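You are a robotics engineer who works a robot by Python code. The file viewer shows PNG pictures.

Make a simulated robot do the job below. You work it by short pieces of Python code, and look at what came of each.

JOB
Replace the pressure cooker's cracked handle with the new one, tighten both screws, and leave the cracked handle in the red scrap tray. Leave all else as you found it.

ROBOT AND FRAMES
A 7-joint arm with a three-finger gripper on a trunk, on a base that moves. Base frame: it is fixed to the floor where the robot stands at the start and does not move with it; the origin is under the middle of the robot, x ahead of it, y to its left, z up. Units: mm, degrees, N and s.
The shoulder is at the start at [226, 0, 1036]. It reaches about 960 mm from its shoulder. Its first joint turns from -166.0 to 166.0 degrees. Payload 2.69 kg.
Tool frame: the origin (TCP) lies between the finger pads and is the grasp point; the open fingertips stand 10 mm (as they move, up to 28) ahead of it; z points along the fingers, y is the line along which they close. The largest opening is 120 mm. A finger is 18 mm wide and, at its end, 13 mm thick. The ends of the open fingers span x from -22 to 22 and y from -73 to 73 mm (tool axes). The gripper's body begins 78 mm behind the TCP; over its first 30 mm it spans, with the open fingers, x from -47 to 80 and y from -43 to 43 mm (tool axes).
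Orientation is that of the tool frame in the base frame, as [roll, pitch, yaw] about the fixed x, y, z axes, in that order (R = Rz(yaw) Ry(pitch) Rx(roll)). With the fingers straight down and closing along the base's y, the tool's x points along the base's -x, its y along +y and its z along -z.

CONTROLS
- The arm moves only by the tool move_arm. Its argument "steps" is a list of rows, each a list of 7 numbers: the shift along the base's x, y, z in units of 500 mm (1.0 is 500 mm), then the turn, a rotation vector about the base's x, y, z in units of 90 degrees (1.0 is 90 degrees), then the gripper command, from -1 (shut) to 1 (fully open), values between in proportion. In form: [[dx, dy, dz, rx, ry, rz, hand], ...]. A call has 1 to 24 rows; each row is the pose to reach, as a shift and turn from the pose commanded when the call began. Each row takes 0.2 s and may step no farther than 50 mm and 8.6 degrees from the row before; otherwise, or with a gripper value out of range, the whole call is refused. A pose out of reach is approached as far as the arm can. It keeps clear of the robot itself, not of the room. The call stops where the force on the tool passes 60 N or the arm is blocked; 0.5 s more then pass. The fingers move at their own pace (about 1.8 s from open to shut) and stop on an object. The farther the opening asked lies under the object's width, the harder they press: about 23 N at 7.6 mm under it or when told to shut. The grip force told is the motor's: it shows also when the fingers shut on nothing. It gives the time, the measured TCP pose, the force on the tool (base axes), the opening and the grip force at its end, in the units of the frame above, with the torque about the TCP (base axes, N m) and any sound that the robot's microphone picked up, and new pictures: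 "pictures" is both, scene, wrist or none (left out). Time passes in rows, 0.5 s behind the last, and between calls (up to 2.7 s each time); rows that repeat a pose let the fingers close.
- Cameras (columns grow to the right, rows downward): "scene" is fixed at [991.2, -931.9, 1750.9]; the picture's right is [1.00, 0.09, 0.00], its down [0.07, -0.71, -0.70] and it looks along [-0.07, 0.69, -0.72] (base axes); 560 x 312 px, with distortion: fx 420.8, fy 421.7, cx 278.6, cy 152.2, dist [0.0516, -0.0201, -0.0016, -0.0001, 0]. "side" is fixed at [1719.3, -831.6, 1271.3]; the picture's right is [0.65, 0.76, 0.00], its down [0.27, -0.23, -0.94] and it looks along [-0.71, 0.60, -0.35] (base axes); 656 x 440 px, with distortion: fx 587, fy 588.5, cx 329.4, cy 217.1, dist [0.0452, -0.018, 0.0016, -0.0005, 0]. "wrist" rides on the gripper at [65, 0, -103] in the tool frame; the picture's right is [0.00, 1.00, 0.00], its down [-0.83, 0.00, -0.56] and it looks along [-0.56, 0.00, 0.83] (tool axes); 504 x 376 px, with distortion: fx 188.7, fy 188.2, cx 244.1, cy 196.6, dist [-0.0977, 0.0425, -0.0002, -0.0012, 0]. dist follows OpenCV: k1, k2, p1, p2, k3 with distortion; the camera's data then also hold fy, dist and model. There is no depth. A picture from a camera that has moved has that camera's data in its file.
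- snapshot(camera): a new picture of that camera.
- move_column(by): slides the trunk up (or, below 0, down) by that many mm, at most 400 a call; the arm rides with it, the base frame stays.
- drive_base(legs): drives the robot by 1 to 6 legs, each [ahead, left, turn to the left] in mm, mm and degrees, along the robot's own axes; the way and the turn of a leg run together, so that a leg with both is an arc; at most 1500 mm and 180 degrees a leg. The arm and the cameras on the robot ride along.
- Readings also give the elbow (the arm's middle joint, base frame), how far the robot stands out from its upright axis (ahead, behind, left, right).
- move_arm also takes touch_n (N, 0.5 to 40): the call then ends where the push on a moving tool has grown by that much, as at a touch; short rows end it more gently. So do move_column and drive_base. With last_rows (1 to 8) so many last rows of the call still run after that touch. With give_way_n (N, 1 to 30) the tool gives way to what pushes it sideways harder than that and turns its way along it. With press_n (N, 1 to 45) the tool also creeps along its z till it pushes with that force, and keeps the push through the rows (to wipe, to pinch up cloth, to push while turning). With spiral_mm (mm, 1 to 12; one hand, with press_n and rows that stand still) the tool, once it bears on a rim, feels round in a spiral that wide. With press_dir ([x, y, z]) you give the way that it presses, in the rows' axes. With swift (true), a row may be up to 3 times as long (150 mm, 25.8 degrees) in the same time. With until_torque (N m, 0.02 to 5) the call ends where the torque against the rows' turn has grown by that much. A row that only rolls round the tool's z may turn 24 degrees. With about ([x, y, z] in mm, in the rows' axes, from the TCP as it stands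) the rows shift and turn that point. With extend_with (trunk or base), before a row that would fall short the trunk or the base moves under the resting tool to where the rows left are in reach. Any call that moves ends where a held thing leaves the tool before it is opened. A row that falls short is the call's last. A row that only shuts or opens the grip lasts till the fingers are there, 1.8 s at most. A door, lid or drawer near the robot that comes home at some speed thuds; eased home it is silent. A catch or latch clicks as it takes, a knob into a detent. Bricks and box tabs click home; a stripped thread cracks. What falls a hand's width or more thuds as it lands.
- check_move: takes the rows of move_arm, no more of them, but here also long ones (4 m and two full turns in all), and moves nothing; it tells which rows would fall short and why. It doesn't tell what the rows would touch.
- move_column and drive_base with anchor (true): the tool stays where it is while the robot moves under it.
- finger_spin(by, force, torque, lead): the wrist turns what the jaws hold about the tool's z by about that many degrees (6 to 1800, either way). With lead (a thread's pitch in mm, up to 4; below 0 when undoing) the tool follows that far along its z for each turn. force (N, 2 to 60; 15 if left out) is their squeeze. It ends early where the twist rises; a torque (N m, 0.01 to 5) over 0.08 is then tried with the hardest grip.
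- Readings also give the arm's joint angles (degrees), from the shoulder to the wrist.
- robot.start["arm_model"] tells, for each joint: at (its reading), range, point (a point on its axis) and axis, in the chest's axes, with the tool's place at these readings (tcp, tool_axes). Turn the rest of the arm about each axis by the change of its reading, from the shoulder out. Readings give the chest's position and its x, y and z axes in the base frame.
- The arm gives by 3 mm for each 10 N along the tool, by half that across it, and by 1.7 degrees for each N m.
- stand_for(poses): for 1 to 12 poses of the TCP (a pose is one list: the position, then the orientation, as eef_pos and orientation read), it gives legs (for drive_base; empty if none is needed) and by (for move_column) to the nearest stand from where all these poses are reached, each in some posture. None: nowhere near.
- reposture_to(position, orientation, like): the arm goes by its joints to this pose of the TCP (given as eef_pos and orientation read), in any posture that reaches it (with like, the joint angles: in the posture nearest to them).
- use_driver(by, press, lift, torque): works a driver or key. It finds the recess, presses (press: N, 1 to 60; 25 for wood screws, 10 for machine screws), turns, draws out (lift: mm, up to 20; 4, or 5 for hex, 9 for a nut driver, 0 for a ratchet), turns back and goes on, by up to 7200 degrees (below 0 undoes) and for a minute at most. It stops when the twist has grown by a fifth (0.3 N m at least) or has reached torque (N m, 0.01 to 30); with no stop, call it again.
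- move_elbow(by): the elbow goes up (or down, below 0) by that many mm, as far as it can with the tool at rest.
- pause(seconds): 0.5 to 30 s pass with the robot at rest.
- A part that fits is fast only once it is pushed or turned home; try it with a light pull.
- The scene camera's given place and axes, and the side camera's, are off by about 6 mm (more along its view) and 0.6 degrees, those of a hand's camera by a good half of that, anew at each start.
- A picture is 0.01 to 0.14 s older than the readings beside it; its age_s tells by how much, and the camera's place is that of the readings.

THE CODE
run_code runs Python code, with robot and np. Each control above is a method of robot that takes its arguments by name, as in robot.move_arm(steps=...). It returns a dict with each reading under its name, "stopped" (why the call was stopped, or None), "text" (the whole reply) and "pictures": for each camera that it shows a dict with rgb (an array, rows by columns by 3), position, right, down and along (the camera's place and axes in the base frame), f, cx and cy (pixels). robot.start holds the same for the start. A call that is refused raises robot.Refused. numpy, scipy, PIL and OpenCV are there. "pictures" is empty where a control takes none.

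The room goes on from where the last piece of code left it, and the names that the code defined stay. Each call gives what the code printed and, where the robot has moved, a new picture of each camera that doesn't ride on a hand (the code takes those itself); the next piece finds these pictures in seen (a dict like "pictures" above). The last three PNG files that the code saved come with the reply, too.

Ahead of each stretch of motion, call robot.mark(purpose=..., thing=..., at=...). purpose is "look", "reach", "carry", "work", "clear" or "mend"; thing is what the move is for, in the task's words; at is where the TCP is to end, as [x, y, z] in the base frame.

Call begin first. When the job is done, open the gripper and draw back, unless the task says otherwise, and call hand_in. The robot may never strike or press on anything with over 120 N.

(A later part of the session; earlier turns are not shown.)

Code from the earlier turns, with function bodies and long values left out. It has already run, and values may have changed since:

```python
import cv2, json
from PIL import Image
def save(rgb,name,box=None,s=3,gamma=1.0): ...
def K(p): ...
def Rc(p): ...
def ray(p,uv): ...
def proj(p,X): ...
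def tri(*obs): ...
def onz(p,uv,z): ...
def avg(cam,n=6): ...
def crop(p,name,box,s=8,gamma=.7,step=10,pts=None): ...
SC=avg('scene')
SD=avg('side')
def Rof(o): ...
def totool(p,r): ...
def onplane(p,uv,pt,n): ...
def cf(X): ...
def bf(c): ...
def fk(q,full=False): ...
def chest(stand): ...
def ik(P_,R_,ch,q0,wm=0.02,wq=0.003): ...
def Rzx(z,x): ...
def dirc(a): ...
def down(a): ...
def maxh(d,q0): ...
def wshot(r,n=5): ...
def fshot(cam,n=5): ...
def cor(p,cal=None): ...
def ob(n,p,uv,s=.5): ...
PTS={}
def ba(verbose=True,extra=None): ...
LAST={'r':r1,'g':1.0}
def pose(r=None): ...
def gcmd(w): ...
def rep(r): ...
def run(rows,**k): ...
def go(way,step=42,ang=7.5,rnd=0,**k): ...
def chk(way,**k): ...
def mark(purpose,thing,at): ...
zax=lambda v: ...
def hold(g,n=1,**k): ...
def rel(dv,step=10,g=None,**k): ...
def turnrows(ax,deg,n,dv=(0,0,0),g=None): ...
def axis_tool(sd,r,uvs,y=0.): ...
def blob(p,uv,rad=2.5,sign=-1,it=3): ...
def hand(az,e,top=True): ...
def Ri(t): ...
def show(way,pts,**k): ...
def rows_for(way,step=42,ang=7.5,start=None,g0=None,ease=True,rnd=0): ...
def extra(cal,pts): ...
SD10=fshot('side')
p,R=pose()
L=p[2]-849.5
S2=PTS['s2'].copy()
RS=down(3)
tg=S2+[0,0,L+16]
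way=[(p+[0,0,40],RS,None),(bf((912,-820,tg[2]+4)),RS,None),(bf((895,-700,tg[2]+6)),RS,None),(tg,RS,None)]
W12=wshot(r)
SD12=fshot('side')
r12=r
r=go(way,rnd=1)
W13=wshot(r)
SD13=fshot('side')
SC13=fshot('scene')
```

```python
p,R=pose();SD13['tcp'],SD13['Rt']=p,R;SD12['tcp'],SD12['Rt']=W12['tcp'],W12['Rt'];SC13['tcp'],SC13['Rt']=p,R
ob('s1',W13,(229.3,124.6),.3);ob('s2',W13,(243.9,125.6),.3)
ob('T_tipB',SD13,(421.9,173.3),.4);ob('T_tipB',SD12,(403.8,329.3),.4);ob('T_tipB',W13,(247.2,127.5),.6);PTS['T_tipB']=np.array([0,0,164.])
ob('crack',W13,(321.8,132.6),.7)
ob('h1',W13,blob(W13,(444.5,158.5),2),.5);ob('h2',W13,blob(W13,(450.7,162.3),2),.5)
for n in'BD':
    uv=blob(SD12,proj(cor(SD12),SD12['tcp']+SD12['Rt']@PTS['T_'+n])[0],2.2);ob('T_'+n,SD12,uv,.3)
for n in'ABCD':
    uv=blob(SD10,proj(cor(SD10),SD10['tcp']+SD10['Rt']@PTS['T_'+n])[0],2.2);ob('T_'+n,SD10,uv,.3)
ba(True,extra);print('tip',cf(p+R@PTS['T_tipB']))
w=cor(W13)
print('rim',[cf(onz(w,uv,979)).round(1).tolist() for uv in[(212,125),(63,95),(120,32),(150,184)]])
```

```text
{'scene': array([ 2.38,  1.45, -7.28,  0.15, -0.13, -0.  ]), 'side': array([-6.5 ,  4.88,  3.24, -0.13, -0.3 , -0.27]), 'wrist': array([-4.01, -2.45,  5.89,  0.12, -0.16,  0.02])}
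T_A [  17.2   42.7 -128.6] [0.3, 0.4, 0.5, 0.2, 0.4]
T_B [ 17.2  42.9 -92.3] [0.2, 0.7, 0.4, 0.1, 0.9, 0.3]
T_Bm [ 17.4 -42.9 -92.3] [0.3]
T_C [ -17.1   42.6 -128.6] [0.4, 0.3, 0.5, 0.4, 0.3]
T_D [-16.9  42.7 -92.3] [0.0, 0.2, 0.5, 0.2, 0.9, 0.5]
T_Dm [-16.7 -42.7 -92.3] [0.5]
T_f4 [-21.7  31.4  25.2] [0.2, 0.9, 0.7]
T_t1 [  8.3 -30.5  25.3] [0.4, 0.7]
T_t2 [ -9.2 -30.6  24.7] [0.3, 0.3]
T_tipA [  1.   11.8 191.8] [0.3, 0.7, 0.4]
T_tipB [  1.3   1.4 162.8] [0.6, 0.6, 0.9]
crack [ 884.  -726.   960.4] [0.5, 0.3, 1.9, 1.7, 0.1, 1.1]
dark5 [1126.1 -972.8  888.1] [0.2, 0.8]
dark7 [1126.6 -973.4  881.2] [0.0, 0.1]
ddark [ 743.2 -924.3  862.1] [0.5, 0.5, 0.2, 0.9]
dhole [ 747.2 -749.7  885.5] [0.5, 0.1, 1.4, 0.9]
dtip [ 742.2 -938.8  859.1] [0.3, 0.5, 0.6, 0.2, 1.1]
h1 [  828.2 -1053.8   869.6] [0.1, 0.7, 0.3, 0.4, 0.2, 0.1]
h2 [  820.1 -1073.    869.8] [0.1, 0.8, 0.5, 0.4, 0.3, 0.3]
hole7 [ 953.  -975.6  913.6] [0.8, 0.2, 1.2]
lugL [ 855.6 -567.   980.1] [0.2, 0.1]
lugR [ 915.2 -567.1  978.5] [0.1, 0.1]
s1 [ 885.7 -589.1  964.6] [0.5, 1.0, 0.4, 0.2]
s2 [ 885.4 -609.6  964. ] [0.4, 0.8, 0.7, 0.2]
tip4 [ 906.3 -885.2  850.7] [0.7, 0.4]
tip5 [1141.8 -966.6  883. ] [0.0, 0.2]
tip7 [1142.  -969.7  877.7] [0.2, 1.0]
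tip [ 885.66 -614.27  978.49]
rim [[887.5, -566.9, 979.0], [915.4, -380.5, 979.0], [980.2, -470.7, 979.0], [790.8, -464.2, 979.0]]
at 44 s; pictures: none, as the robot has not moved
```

```python
mark('work','screws',p+bf((-.5,4.4,-17)))
r=rel(bf((-.5,4.4,-8.5)),step=6)
Wa=wshot(r);Sa=fshot('side');crop(Wa,'a.png',(210,95,290,155),s=12);crop(Sa,'b.png',(395,150,455,205),s=14)
```

```text
t 45.1 stop None | cf [ 885.6 -606.8 1131.3] z [ 0.  0. -1.] xang 3.2 | F [-0.2  0.2 -1.2] T [0.   0.04 0.02] | w 31.5 21.7 | q [-59.5, 115.7, 63.8, 87.1, -116.9, -114.7, 127.0]
   > joints allow a turn about the tool's z of: [40.0, -300.0]
at 45 s; pictures: scene, side, a.png, b.png
```

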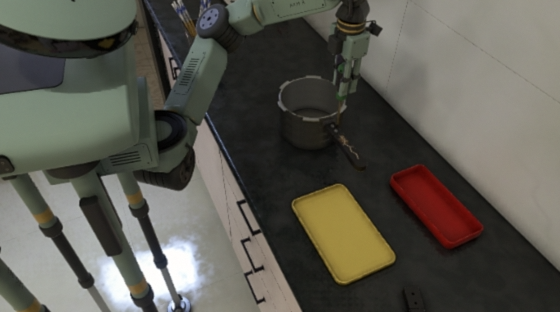

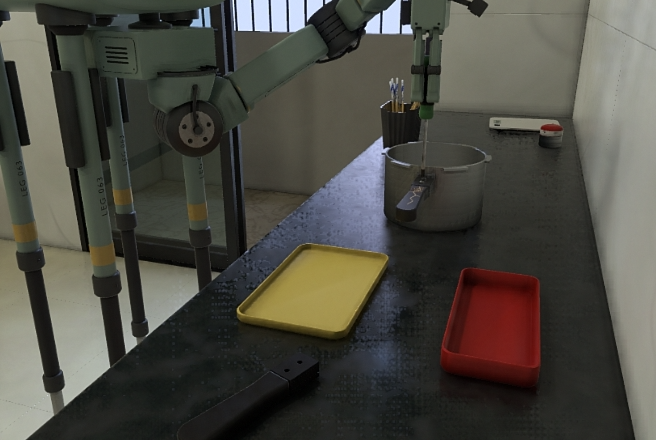

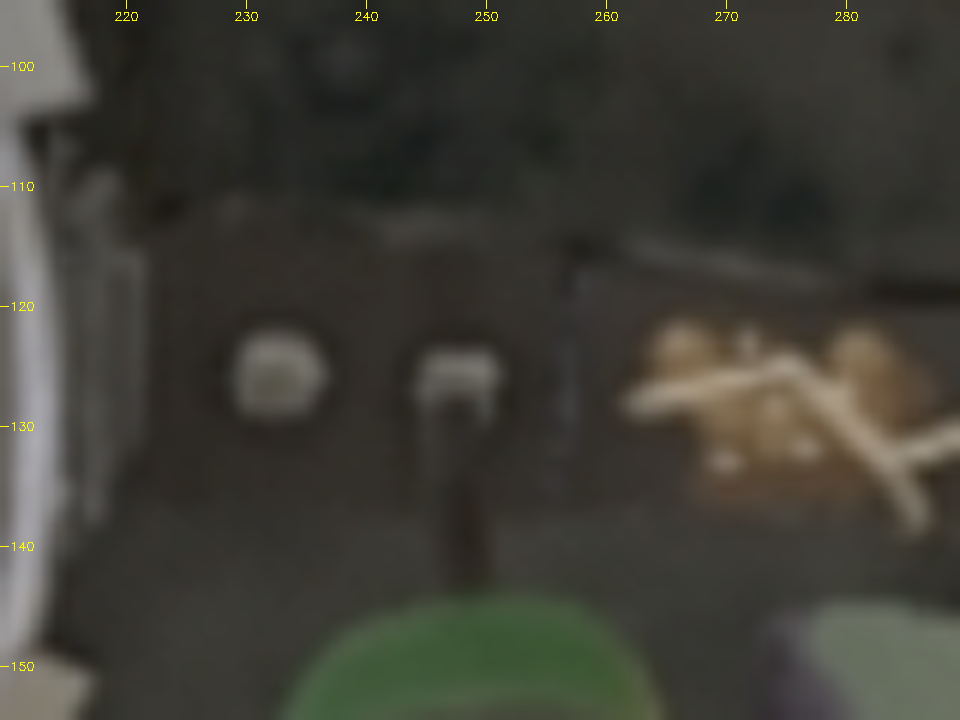

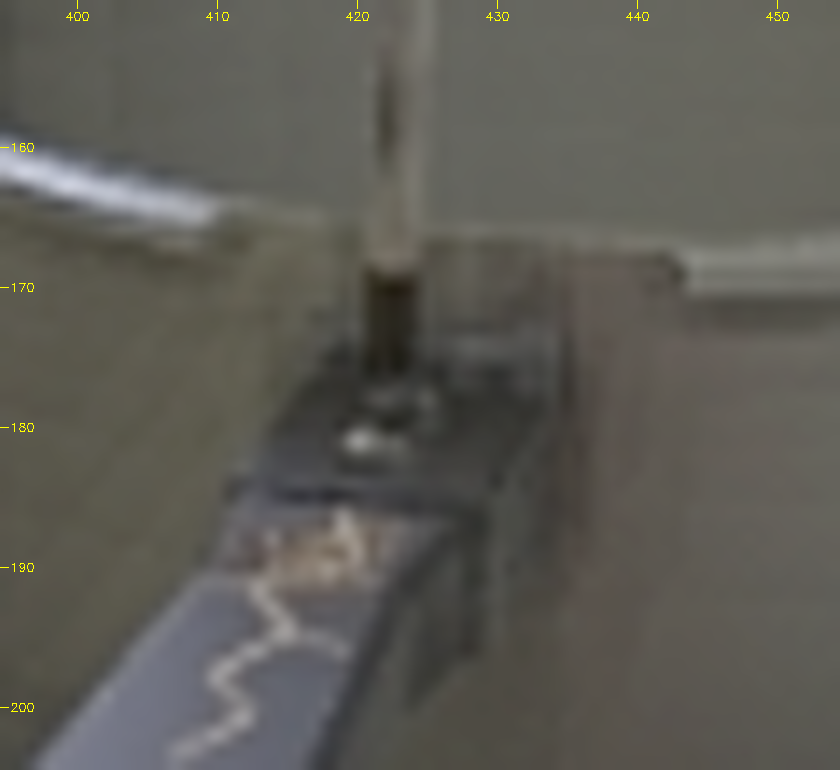

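```python
def drv(**k):
    r=robot.use_driver(**k);LAST['r']=r;rep(r);return r
def look(wb=(205,90,295,160),sb=(395,150,455,205)):
    global Wa,Sa
    Wa=wshot(LAST['r']);Sa=fshot('side');Sa['tcp'],Sa['Rt']=pose();crop(Wa,'a.png',wb,s=max(2,int(1000/(wb[2]-wb[0]))));crop(Sa,'b.png',sb,s=max(2,int(900/(sb[2]-sb[0]))))
r=drv(by=-360,press=10,lift=4)
look()
```

```text
t 98.6 stop None | cf [ 884.4 -608.3 1126.2] z [ 0. -0. -1.] xang 177.3 | F [-0.8 -0.5 -0.6] T [ 0.    0.04 -0.03] | w 31.5 21.2 | q [-63.5, 122.9, 71.0, 88.1, -123.9, -106.7, -42.8]
   > turned: -359.0
at 99 s; pictures: scene, side, a.png, b.png
```

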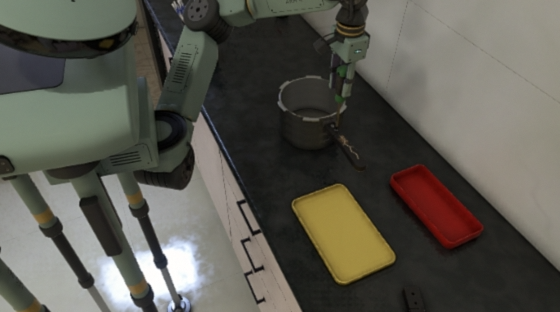

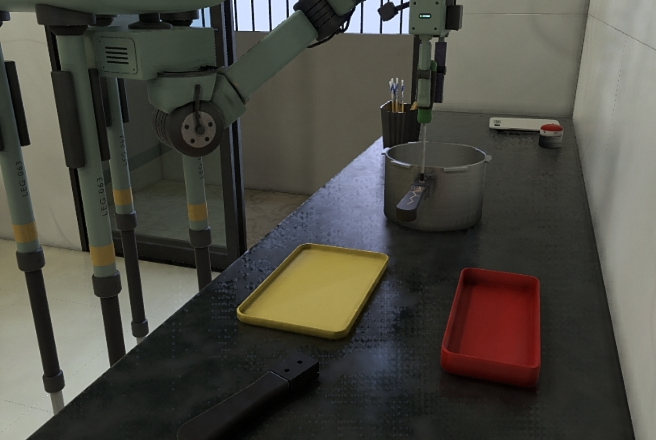

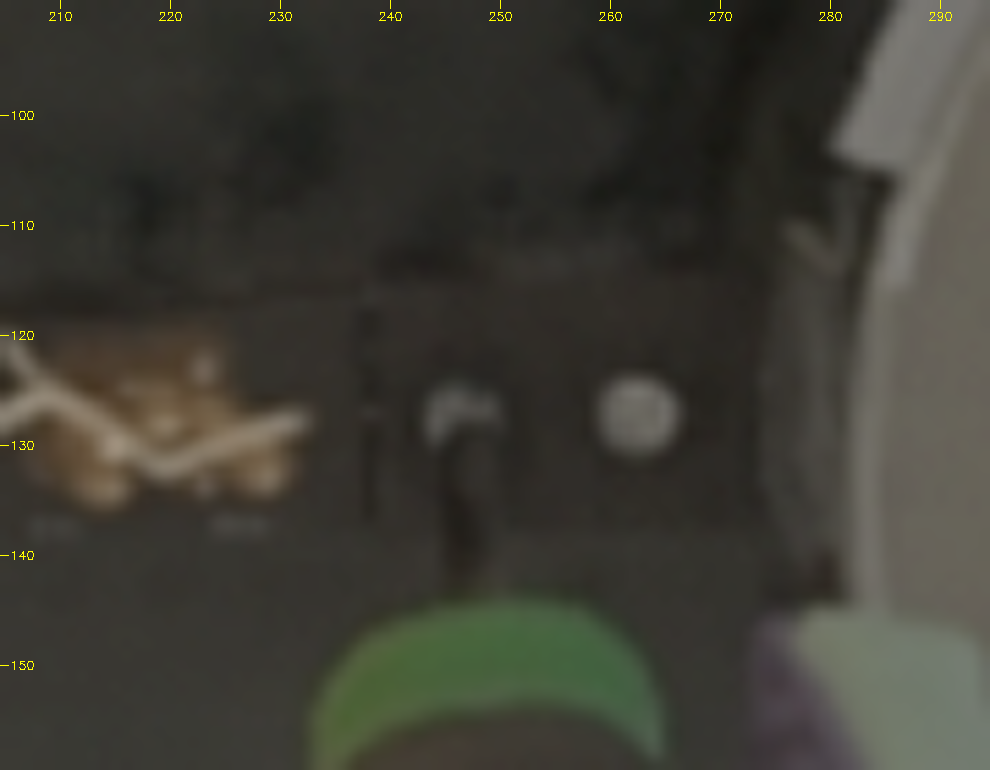

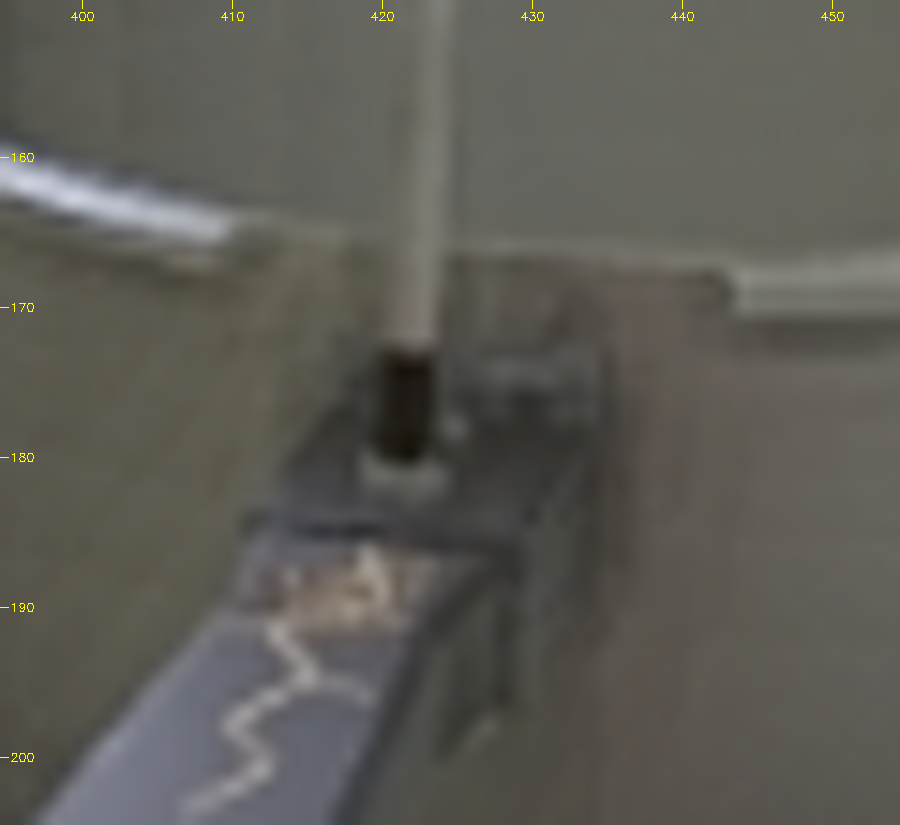

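```python
import time; t0=time.time()
r=drv(by=-1440,press=8,lift=4)
print(time.time()-t0)
look()
```

```text
t 148.3 stop None | cf [ 885.3 -607.8 1131.4] z [ 0.01 -0.01 -1.  ] xang 149.3 | F [-0.2  0.1  0.1] T [0.04 0.02 0.02] | w 31.5 21.0 | q [-63.4, 122.5, 70.2, 87.7, -123.5, -107.3, -14.9]
   > turned: -738.0
41.172390937805176
at 148 s; pictures: scene, side, a.png, b.png
```

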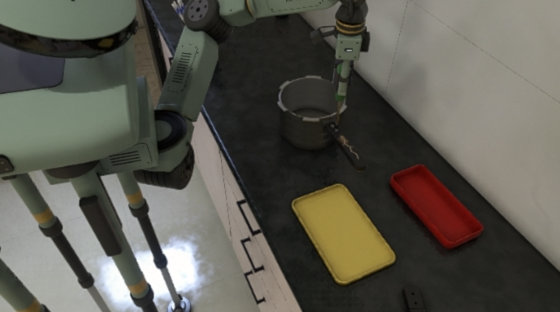

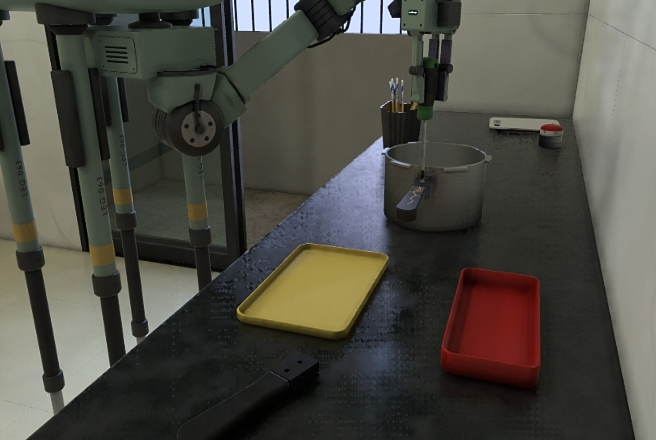

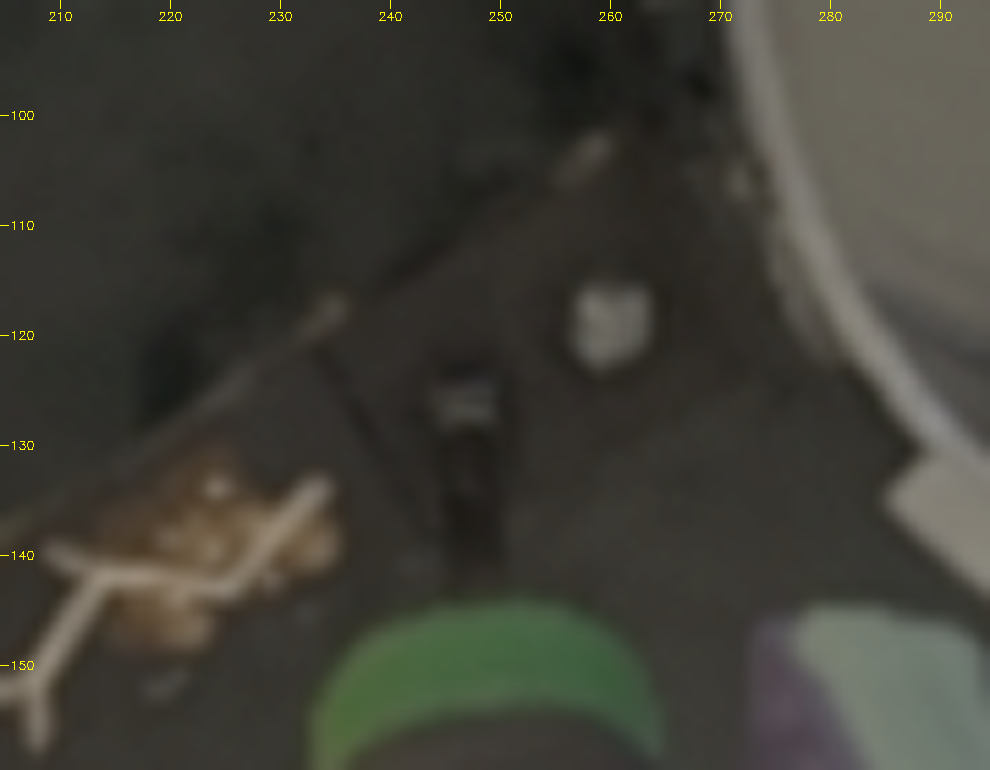

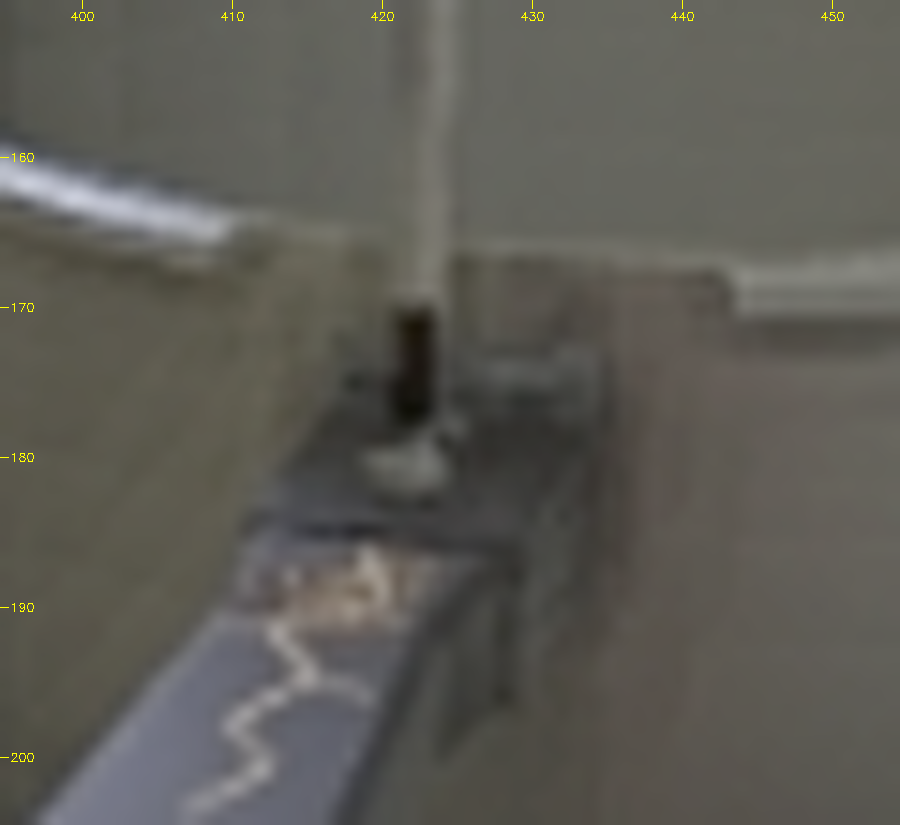

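```python
def strip(ps,box,name,s=24,lo=0,hi=110):
    ims=[]
    for p_ in ps:
        a=p_['rgb'][box[1]:box[3],box[0]:box[2]].astype(float)
        a=np.clip((a-lo)/(hi-lo),0,1)**.7*255
        a=cv2.resize(a.astype(np.uint8),None,fx=s,fy=s,interpolation=cv2.INTER_CUBIC).copy()
        for v in range(box[1],box[3],2):
            y=int((v-box[1]+.5)*s);cv2.line(a,(0,y),(14,y),(255,255,0),1);cv2.putText(a,str(v),(16,y+4),0,.4,(255,255,0),1)
        for u in range(box[0]+2,box[2],2):
            x=int((u-box[0]+.5)*s);cv2.line(a,(x,0),(x,10),(255,255,0),1);cv2.putText(a,str(u),(x-12,22),0,.4,(255,255,0),1)
        ims.append(a)
    Image.fromarray(np.hstack(ims)).save(name)
Sb=fshot('side',12);SCb=fshot('scene',12)
strip([SD,SD13,Sb],(411,166,433,190),'a.png')
strip([SC,SC13,SCb],(324,116,346,138),'b.png')
```

```text
at 148 s; pictures: a.png, b.png
```

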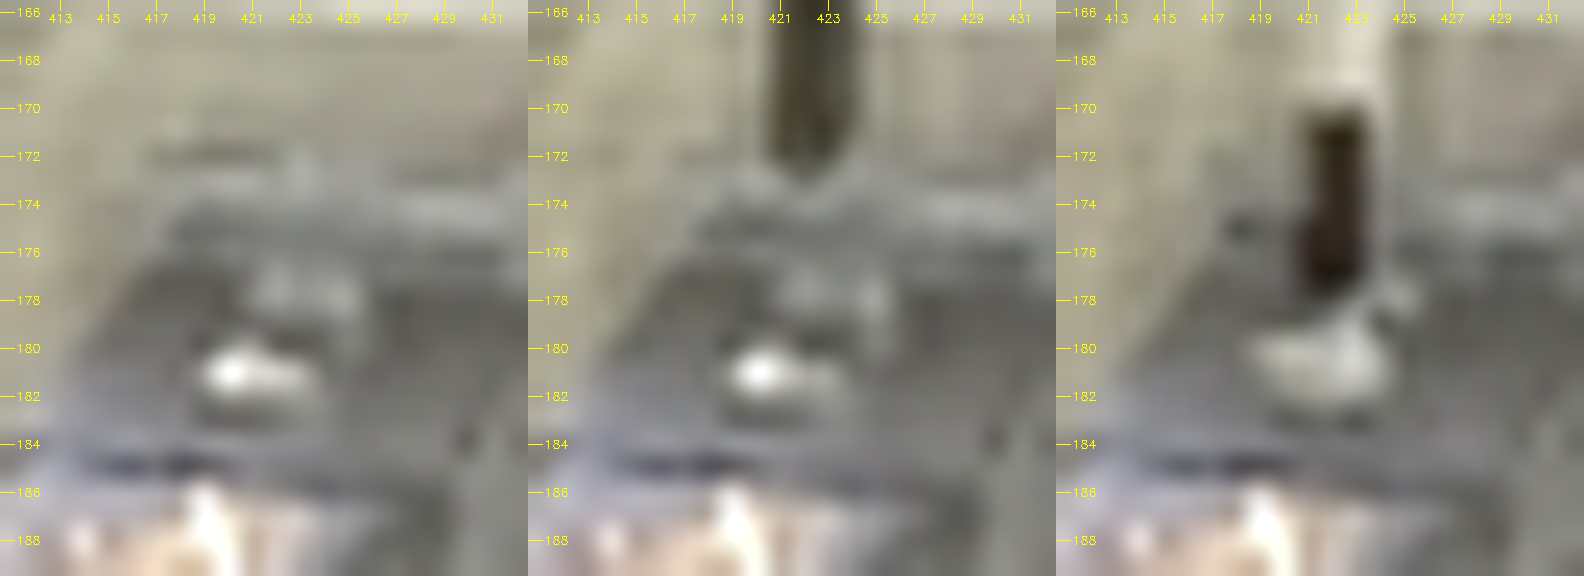

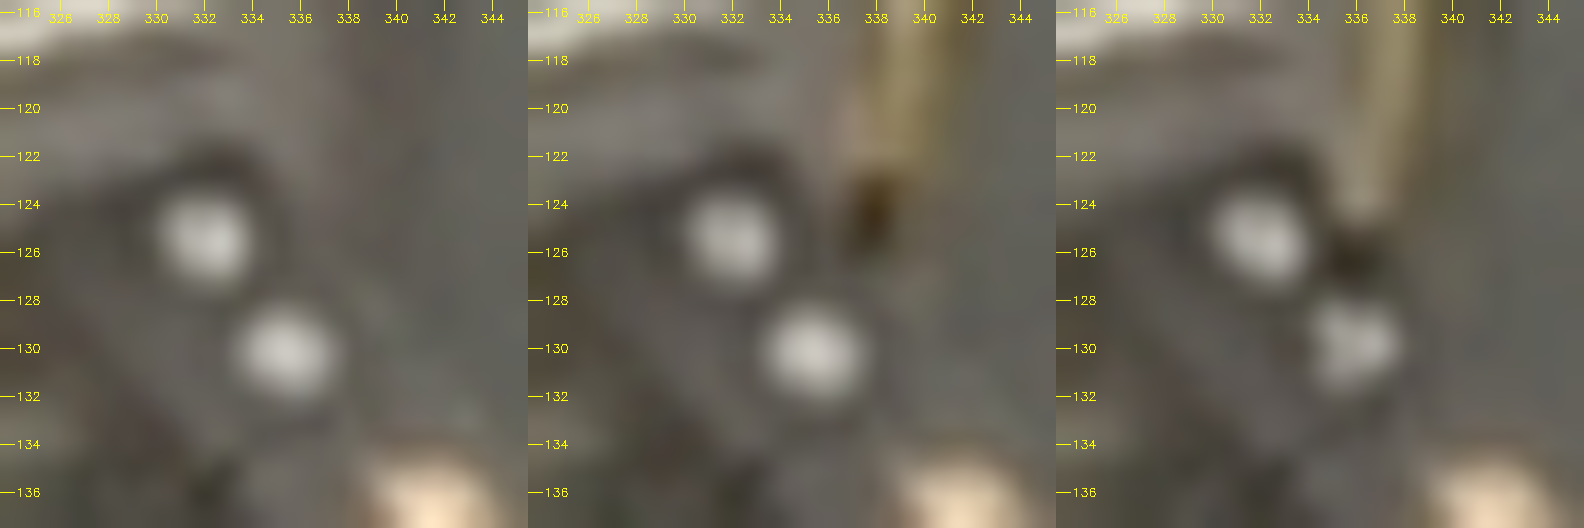

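```python
HS=[Sb]
r=drv(by=-1440,press=8,lift=4)
look();HS.append(Sa);strip([SD]+HS[-2:],(411,164,433,188),'b.png')
```

```text
t 196.0 stop None | cf [ 884.2 -608.3 1131.8] z [-0.    0.01 -1.  ] xang -86.9 | F [-0.6  1.  -0.5] T [-0.03 -0.04 -0.01] | w 31.5 21.2 | q [-63.4, 124.6, 72.6, 87.7, -125.0, -106.2, -137.9]
   > turned: -706.0
at 196 s; pictures: scene, side, a.png, b.png
```

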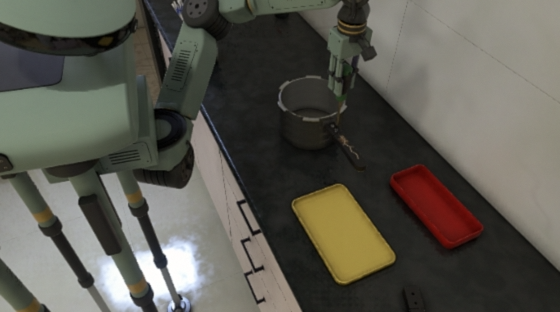

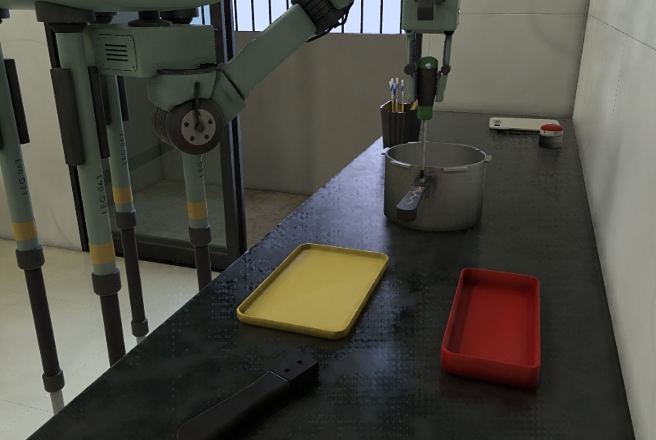

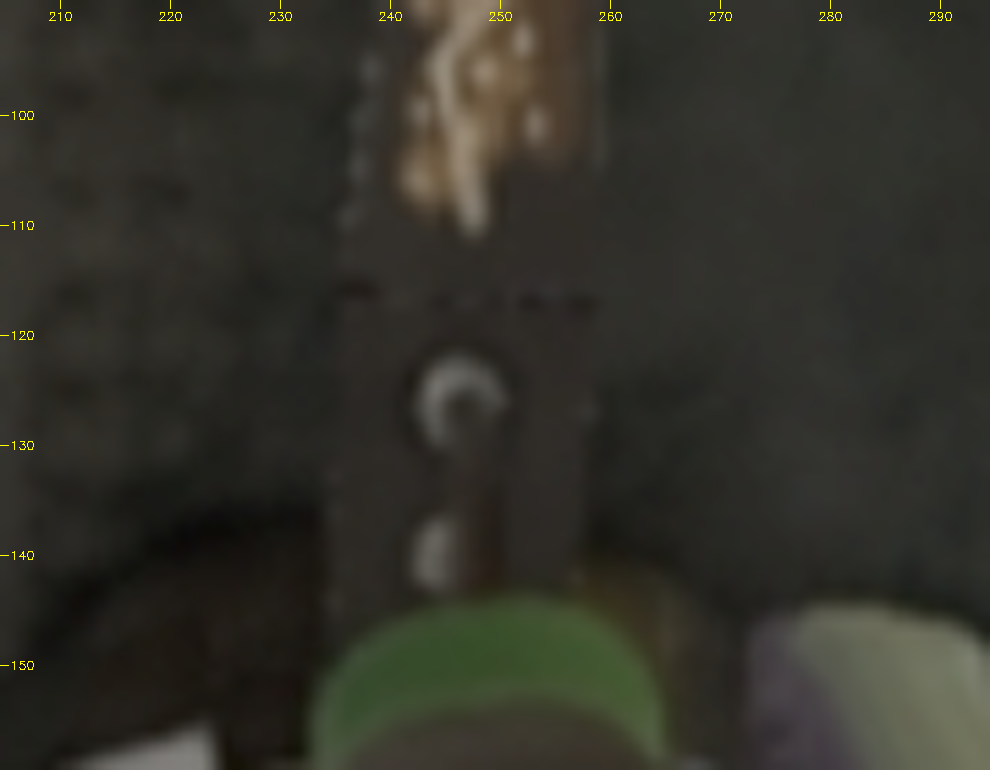

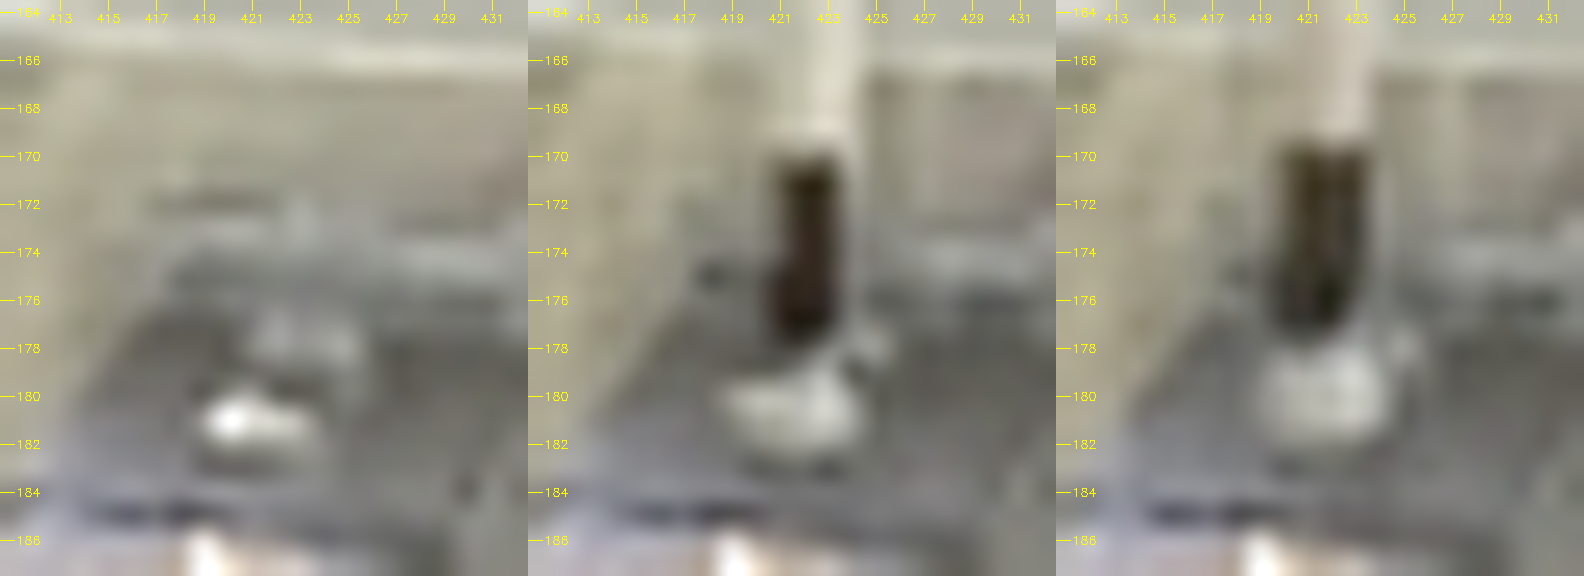

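```python
r=drv(by=-720,press=8,lift=4)
look();HS.append(Sa);strip(HS[-3:],(411,164,433,188),'b.png')
```

```text
t 218.2 stop it comes no further out | cf [ 884.6 -608.3 1131.8] z [ 0.    0.01 -1.  ] xang -95.1 | F [-0.  -0.4 -0.4] T [0.03 0.02 0.  ] | w 31.5 21.4 | q [-63.6, 124.6, 72.3, 87.7, -125.0, -106.1, -129.6]
   > turned: -545.0
   > stopped: it comes no further out
at 218 s; pictures: scene, side, a.png, b.png
```

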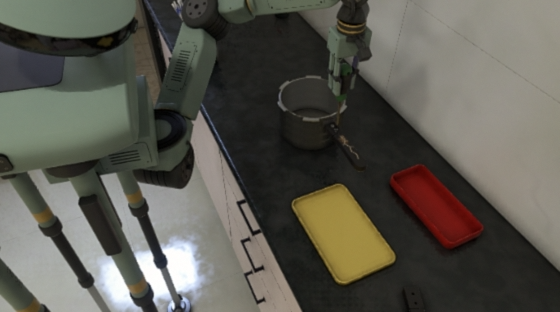

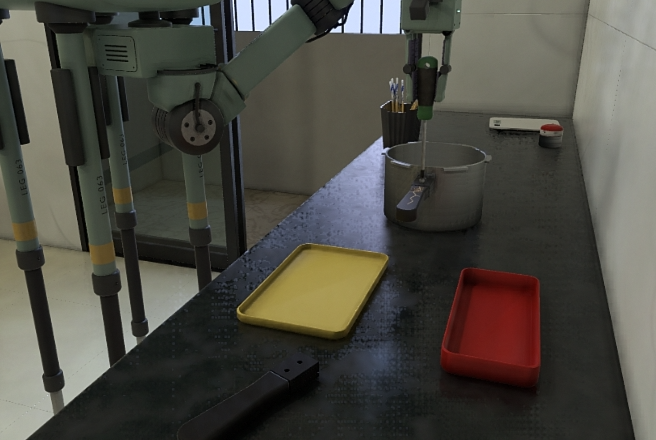

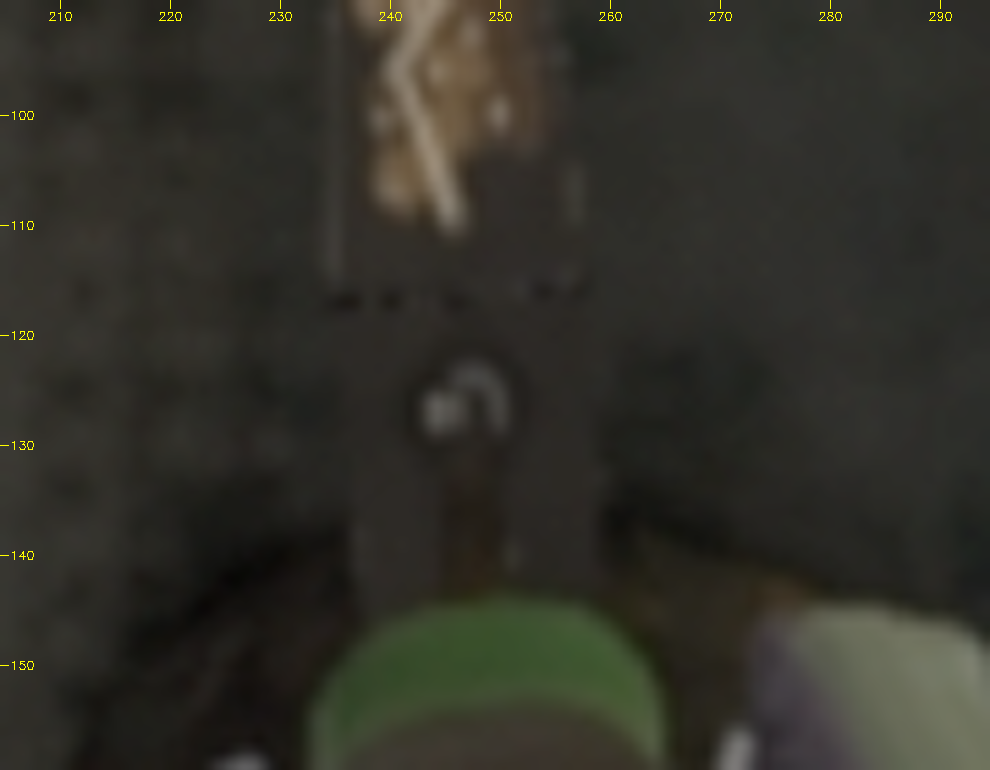

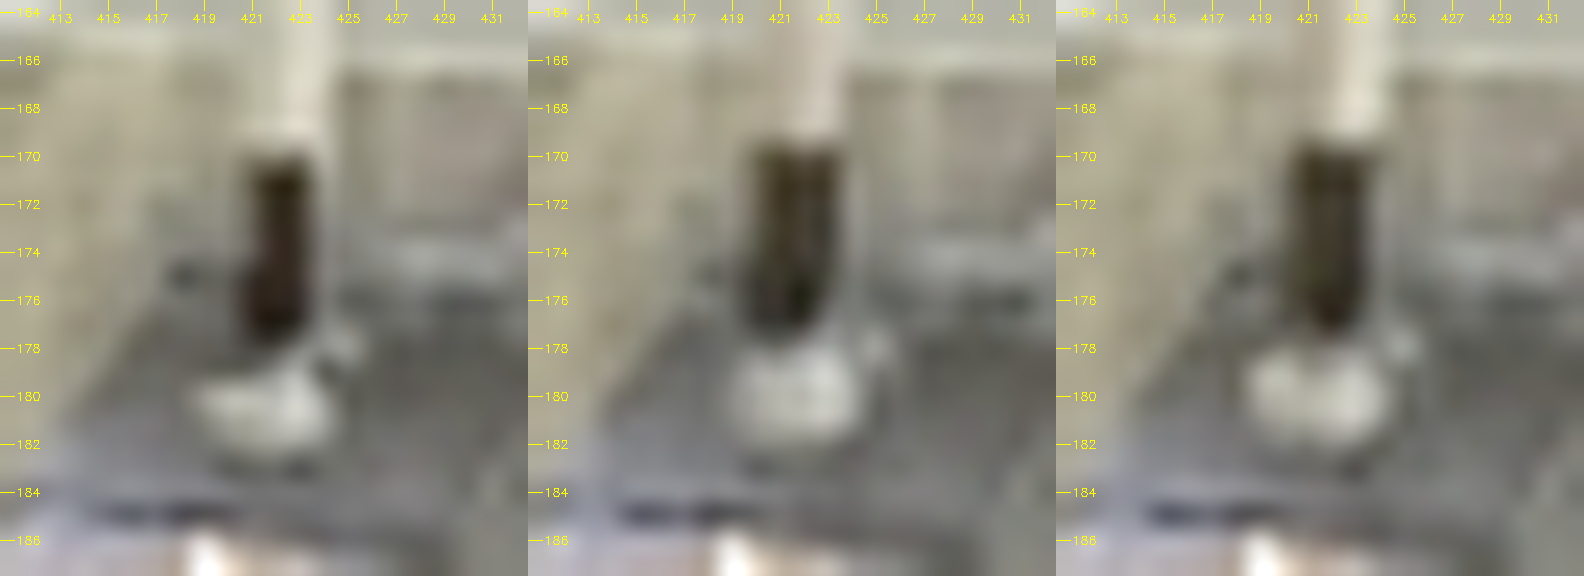

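```python
p,R=pose();P_S2=p.copy()
d=PTS['s1']-PTS['s2'];d[2]=0;d*=20.2/np.linalg.norm(d)
mark('work','screws',p+d)
r=run([[0,0,6/500,0,0,0,-1],list((d*.5+[0,0,7])/500)+[0,0,0,-1],list((d+[0,0,4])/500)+[0,0,0,-1],list((d+[0,0,2])/500)+[0,0,0,-1]])
look();strip([HS[-1],Sa],(411,160,433,188),'b.png')
```

```text
t 219.5 stop None | cf [ 884.6 -586.9 1134.2] z [ 0.    0.01 -1.  ] xang -95.0 | F [ 0.7 -1.2 -1.4] T [-0.01  0.03  0.03] | w 31.5 21.5 | q [-63.9, 120.2, 68.3, 87.0, -120.8, -110.5, -129.6]
   > joints allow a turn about the tool's z of: [300.0, -40.0]
at 219 s; pictures: scene, side, a.png, b.png
```

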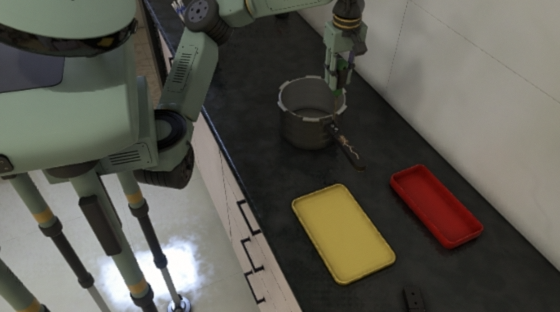

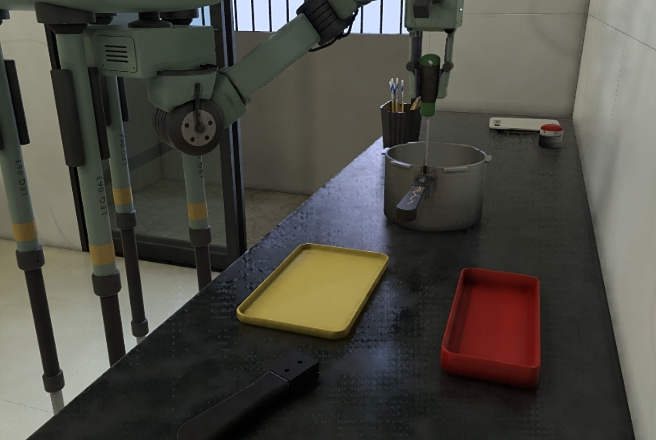

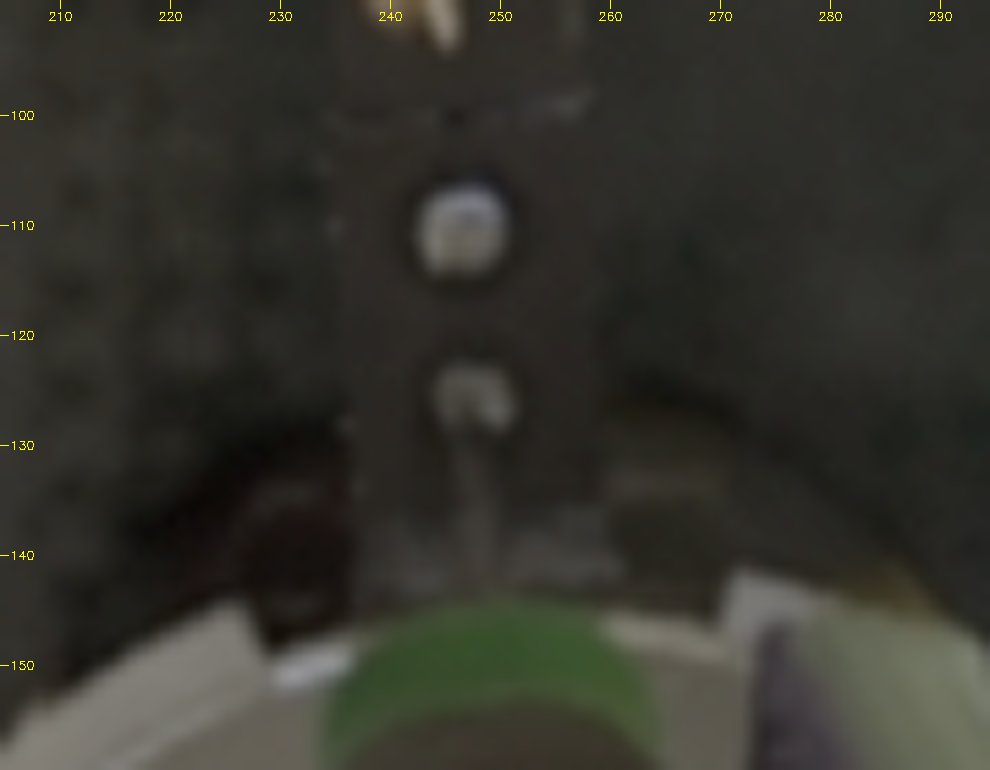

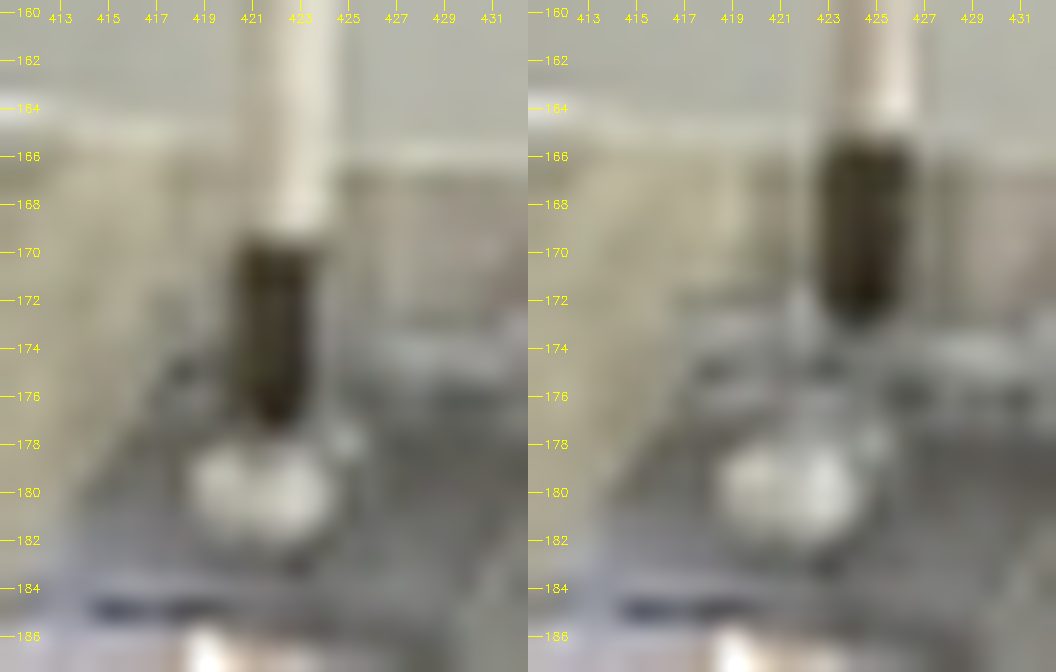

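```python
HS=[Sa];tot=0
for i in range(2):
    r=drv(by=-2200,press=9,lift=4)
    HS.append(fshot('side'))
    if r['stopped']: break
look();strip(HS[-3:],(411,164,433,188),'b.png')
```

```text
t 276.4 stop None | cf [ 884.5 -587.9 1130.6] z [-0.    0.01 -1.  ] xang -89.2 | F [-0.5  0.1 -0.5] T [-0.03  0.02 -0.01] | w 31.5 21.3 | q [-66.4, 124.6, 72.9, 88.2, -125.1, -105.4, -132.8]
   > turned: -383.0
t 327.4 stop None | cf [ 884. -587. 1131.] z [ 0.01  0.01 -1.  ] xang -109.0 | F [ 0.1 -0.1 -1.2] T [ 0.03 -0.01  0.03] | w 31.5 21.0 | q [-66.8, 124.7, 72.3, 88.6, -124.9, -105.2, -113.1]
   > turned: -1003.0
at 327 s; pictures: scene, side, a.png, b.png
```

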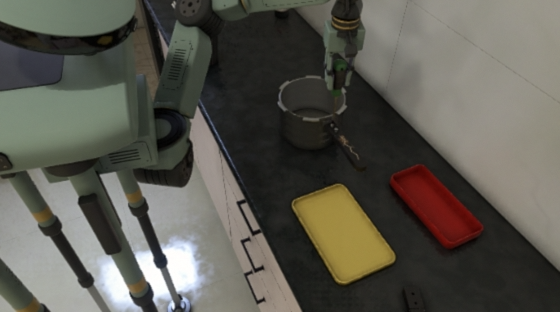

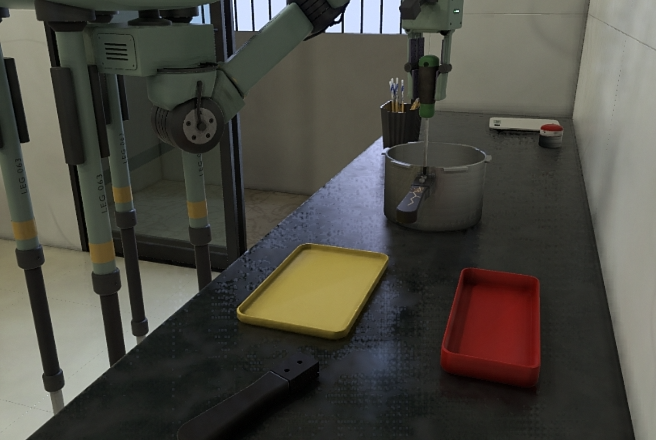

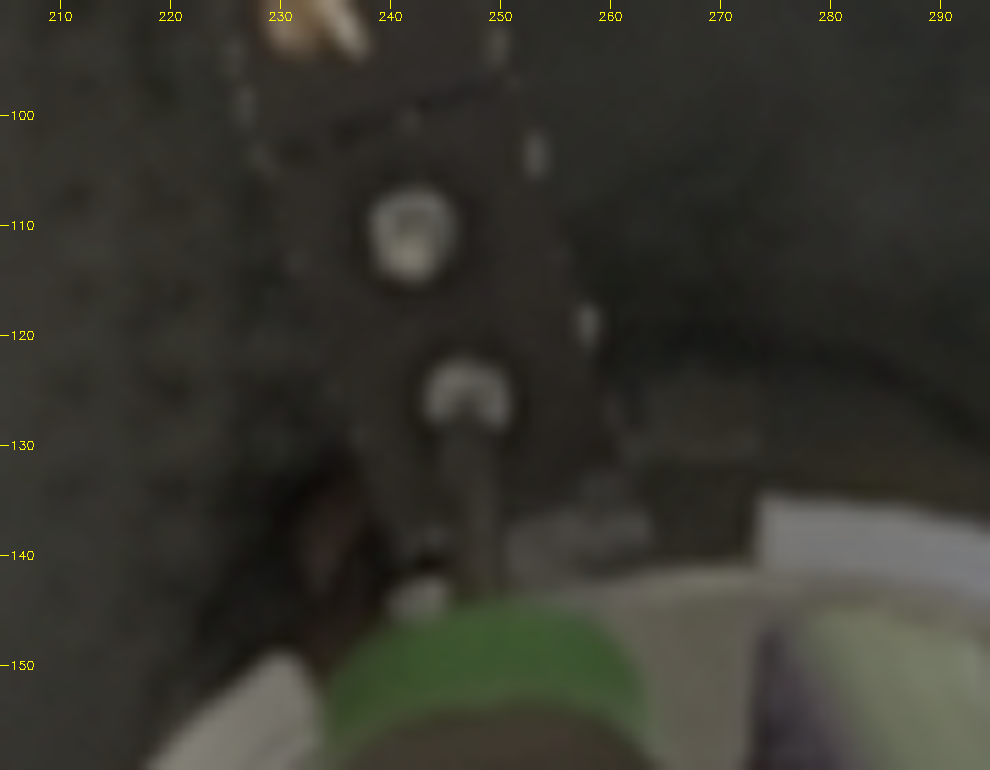

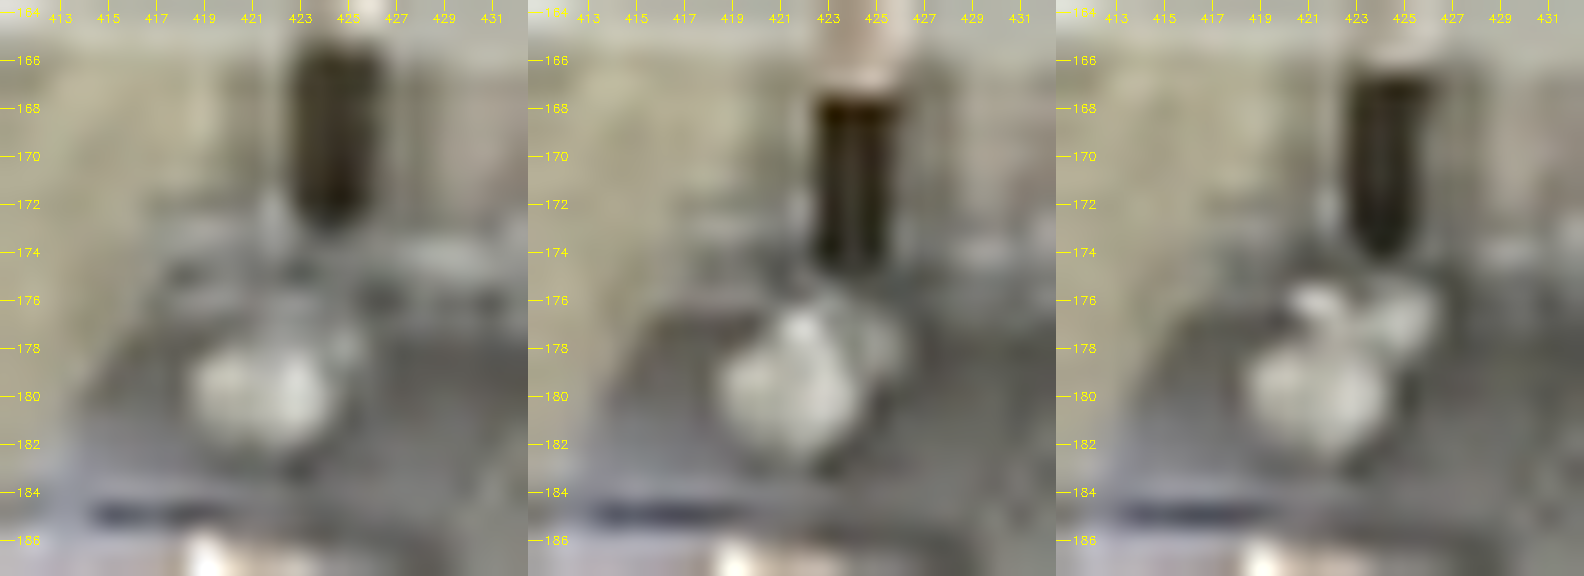

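```python
r=drv(by=-900,press=8,lift=4)
look();HS.append(Sa);strip(HS[-3:],(411,164,433,188),'b.png');strip([SD,Sa],(385,160,445,230),'c.png',s=11,hi=160)
```

```text
t 364.6 stop it comes no further out | cf [ 884.5 -587.  1131.2] z [ 0.01  0.   -1.  ] xang -124.5 | F [-0.   0.6 -0.8] T [-0.01 -0.   -0.01] | w 31.5 21.3 | q [-66.9, 124.6, 72.3, 88.4, -125.0, -105.2, -97.3]
   > turned: -730.0
   > stopped: it comes no further out
at 365 s; pictures: scene, side, a.png, b.png, c.png
```

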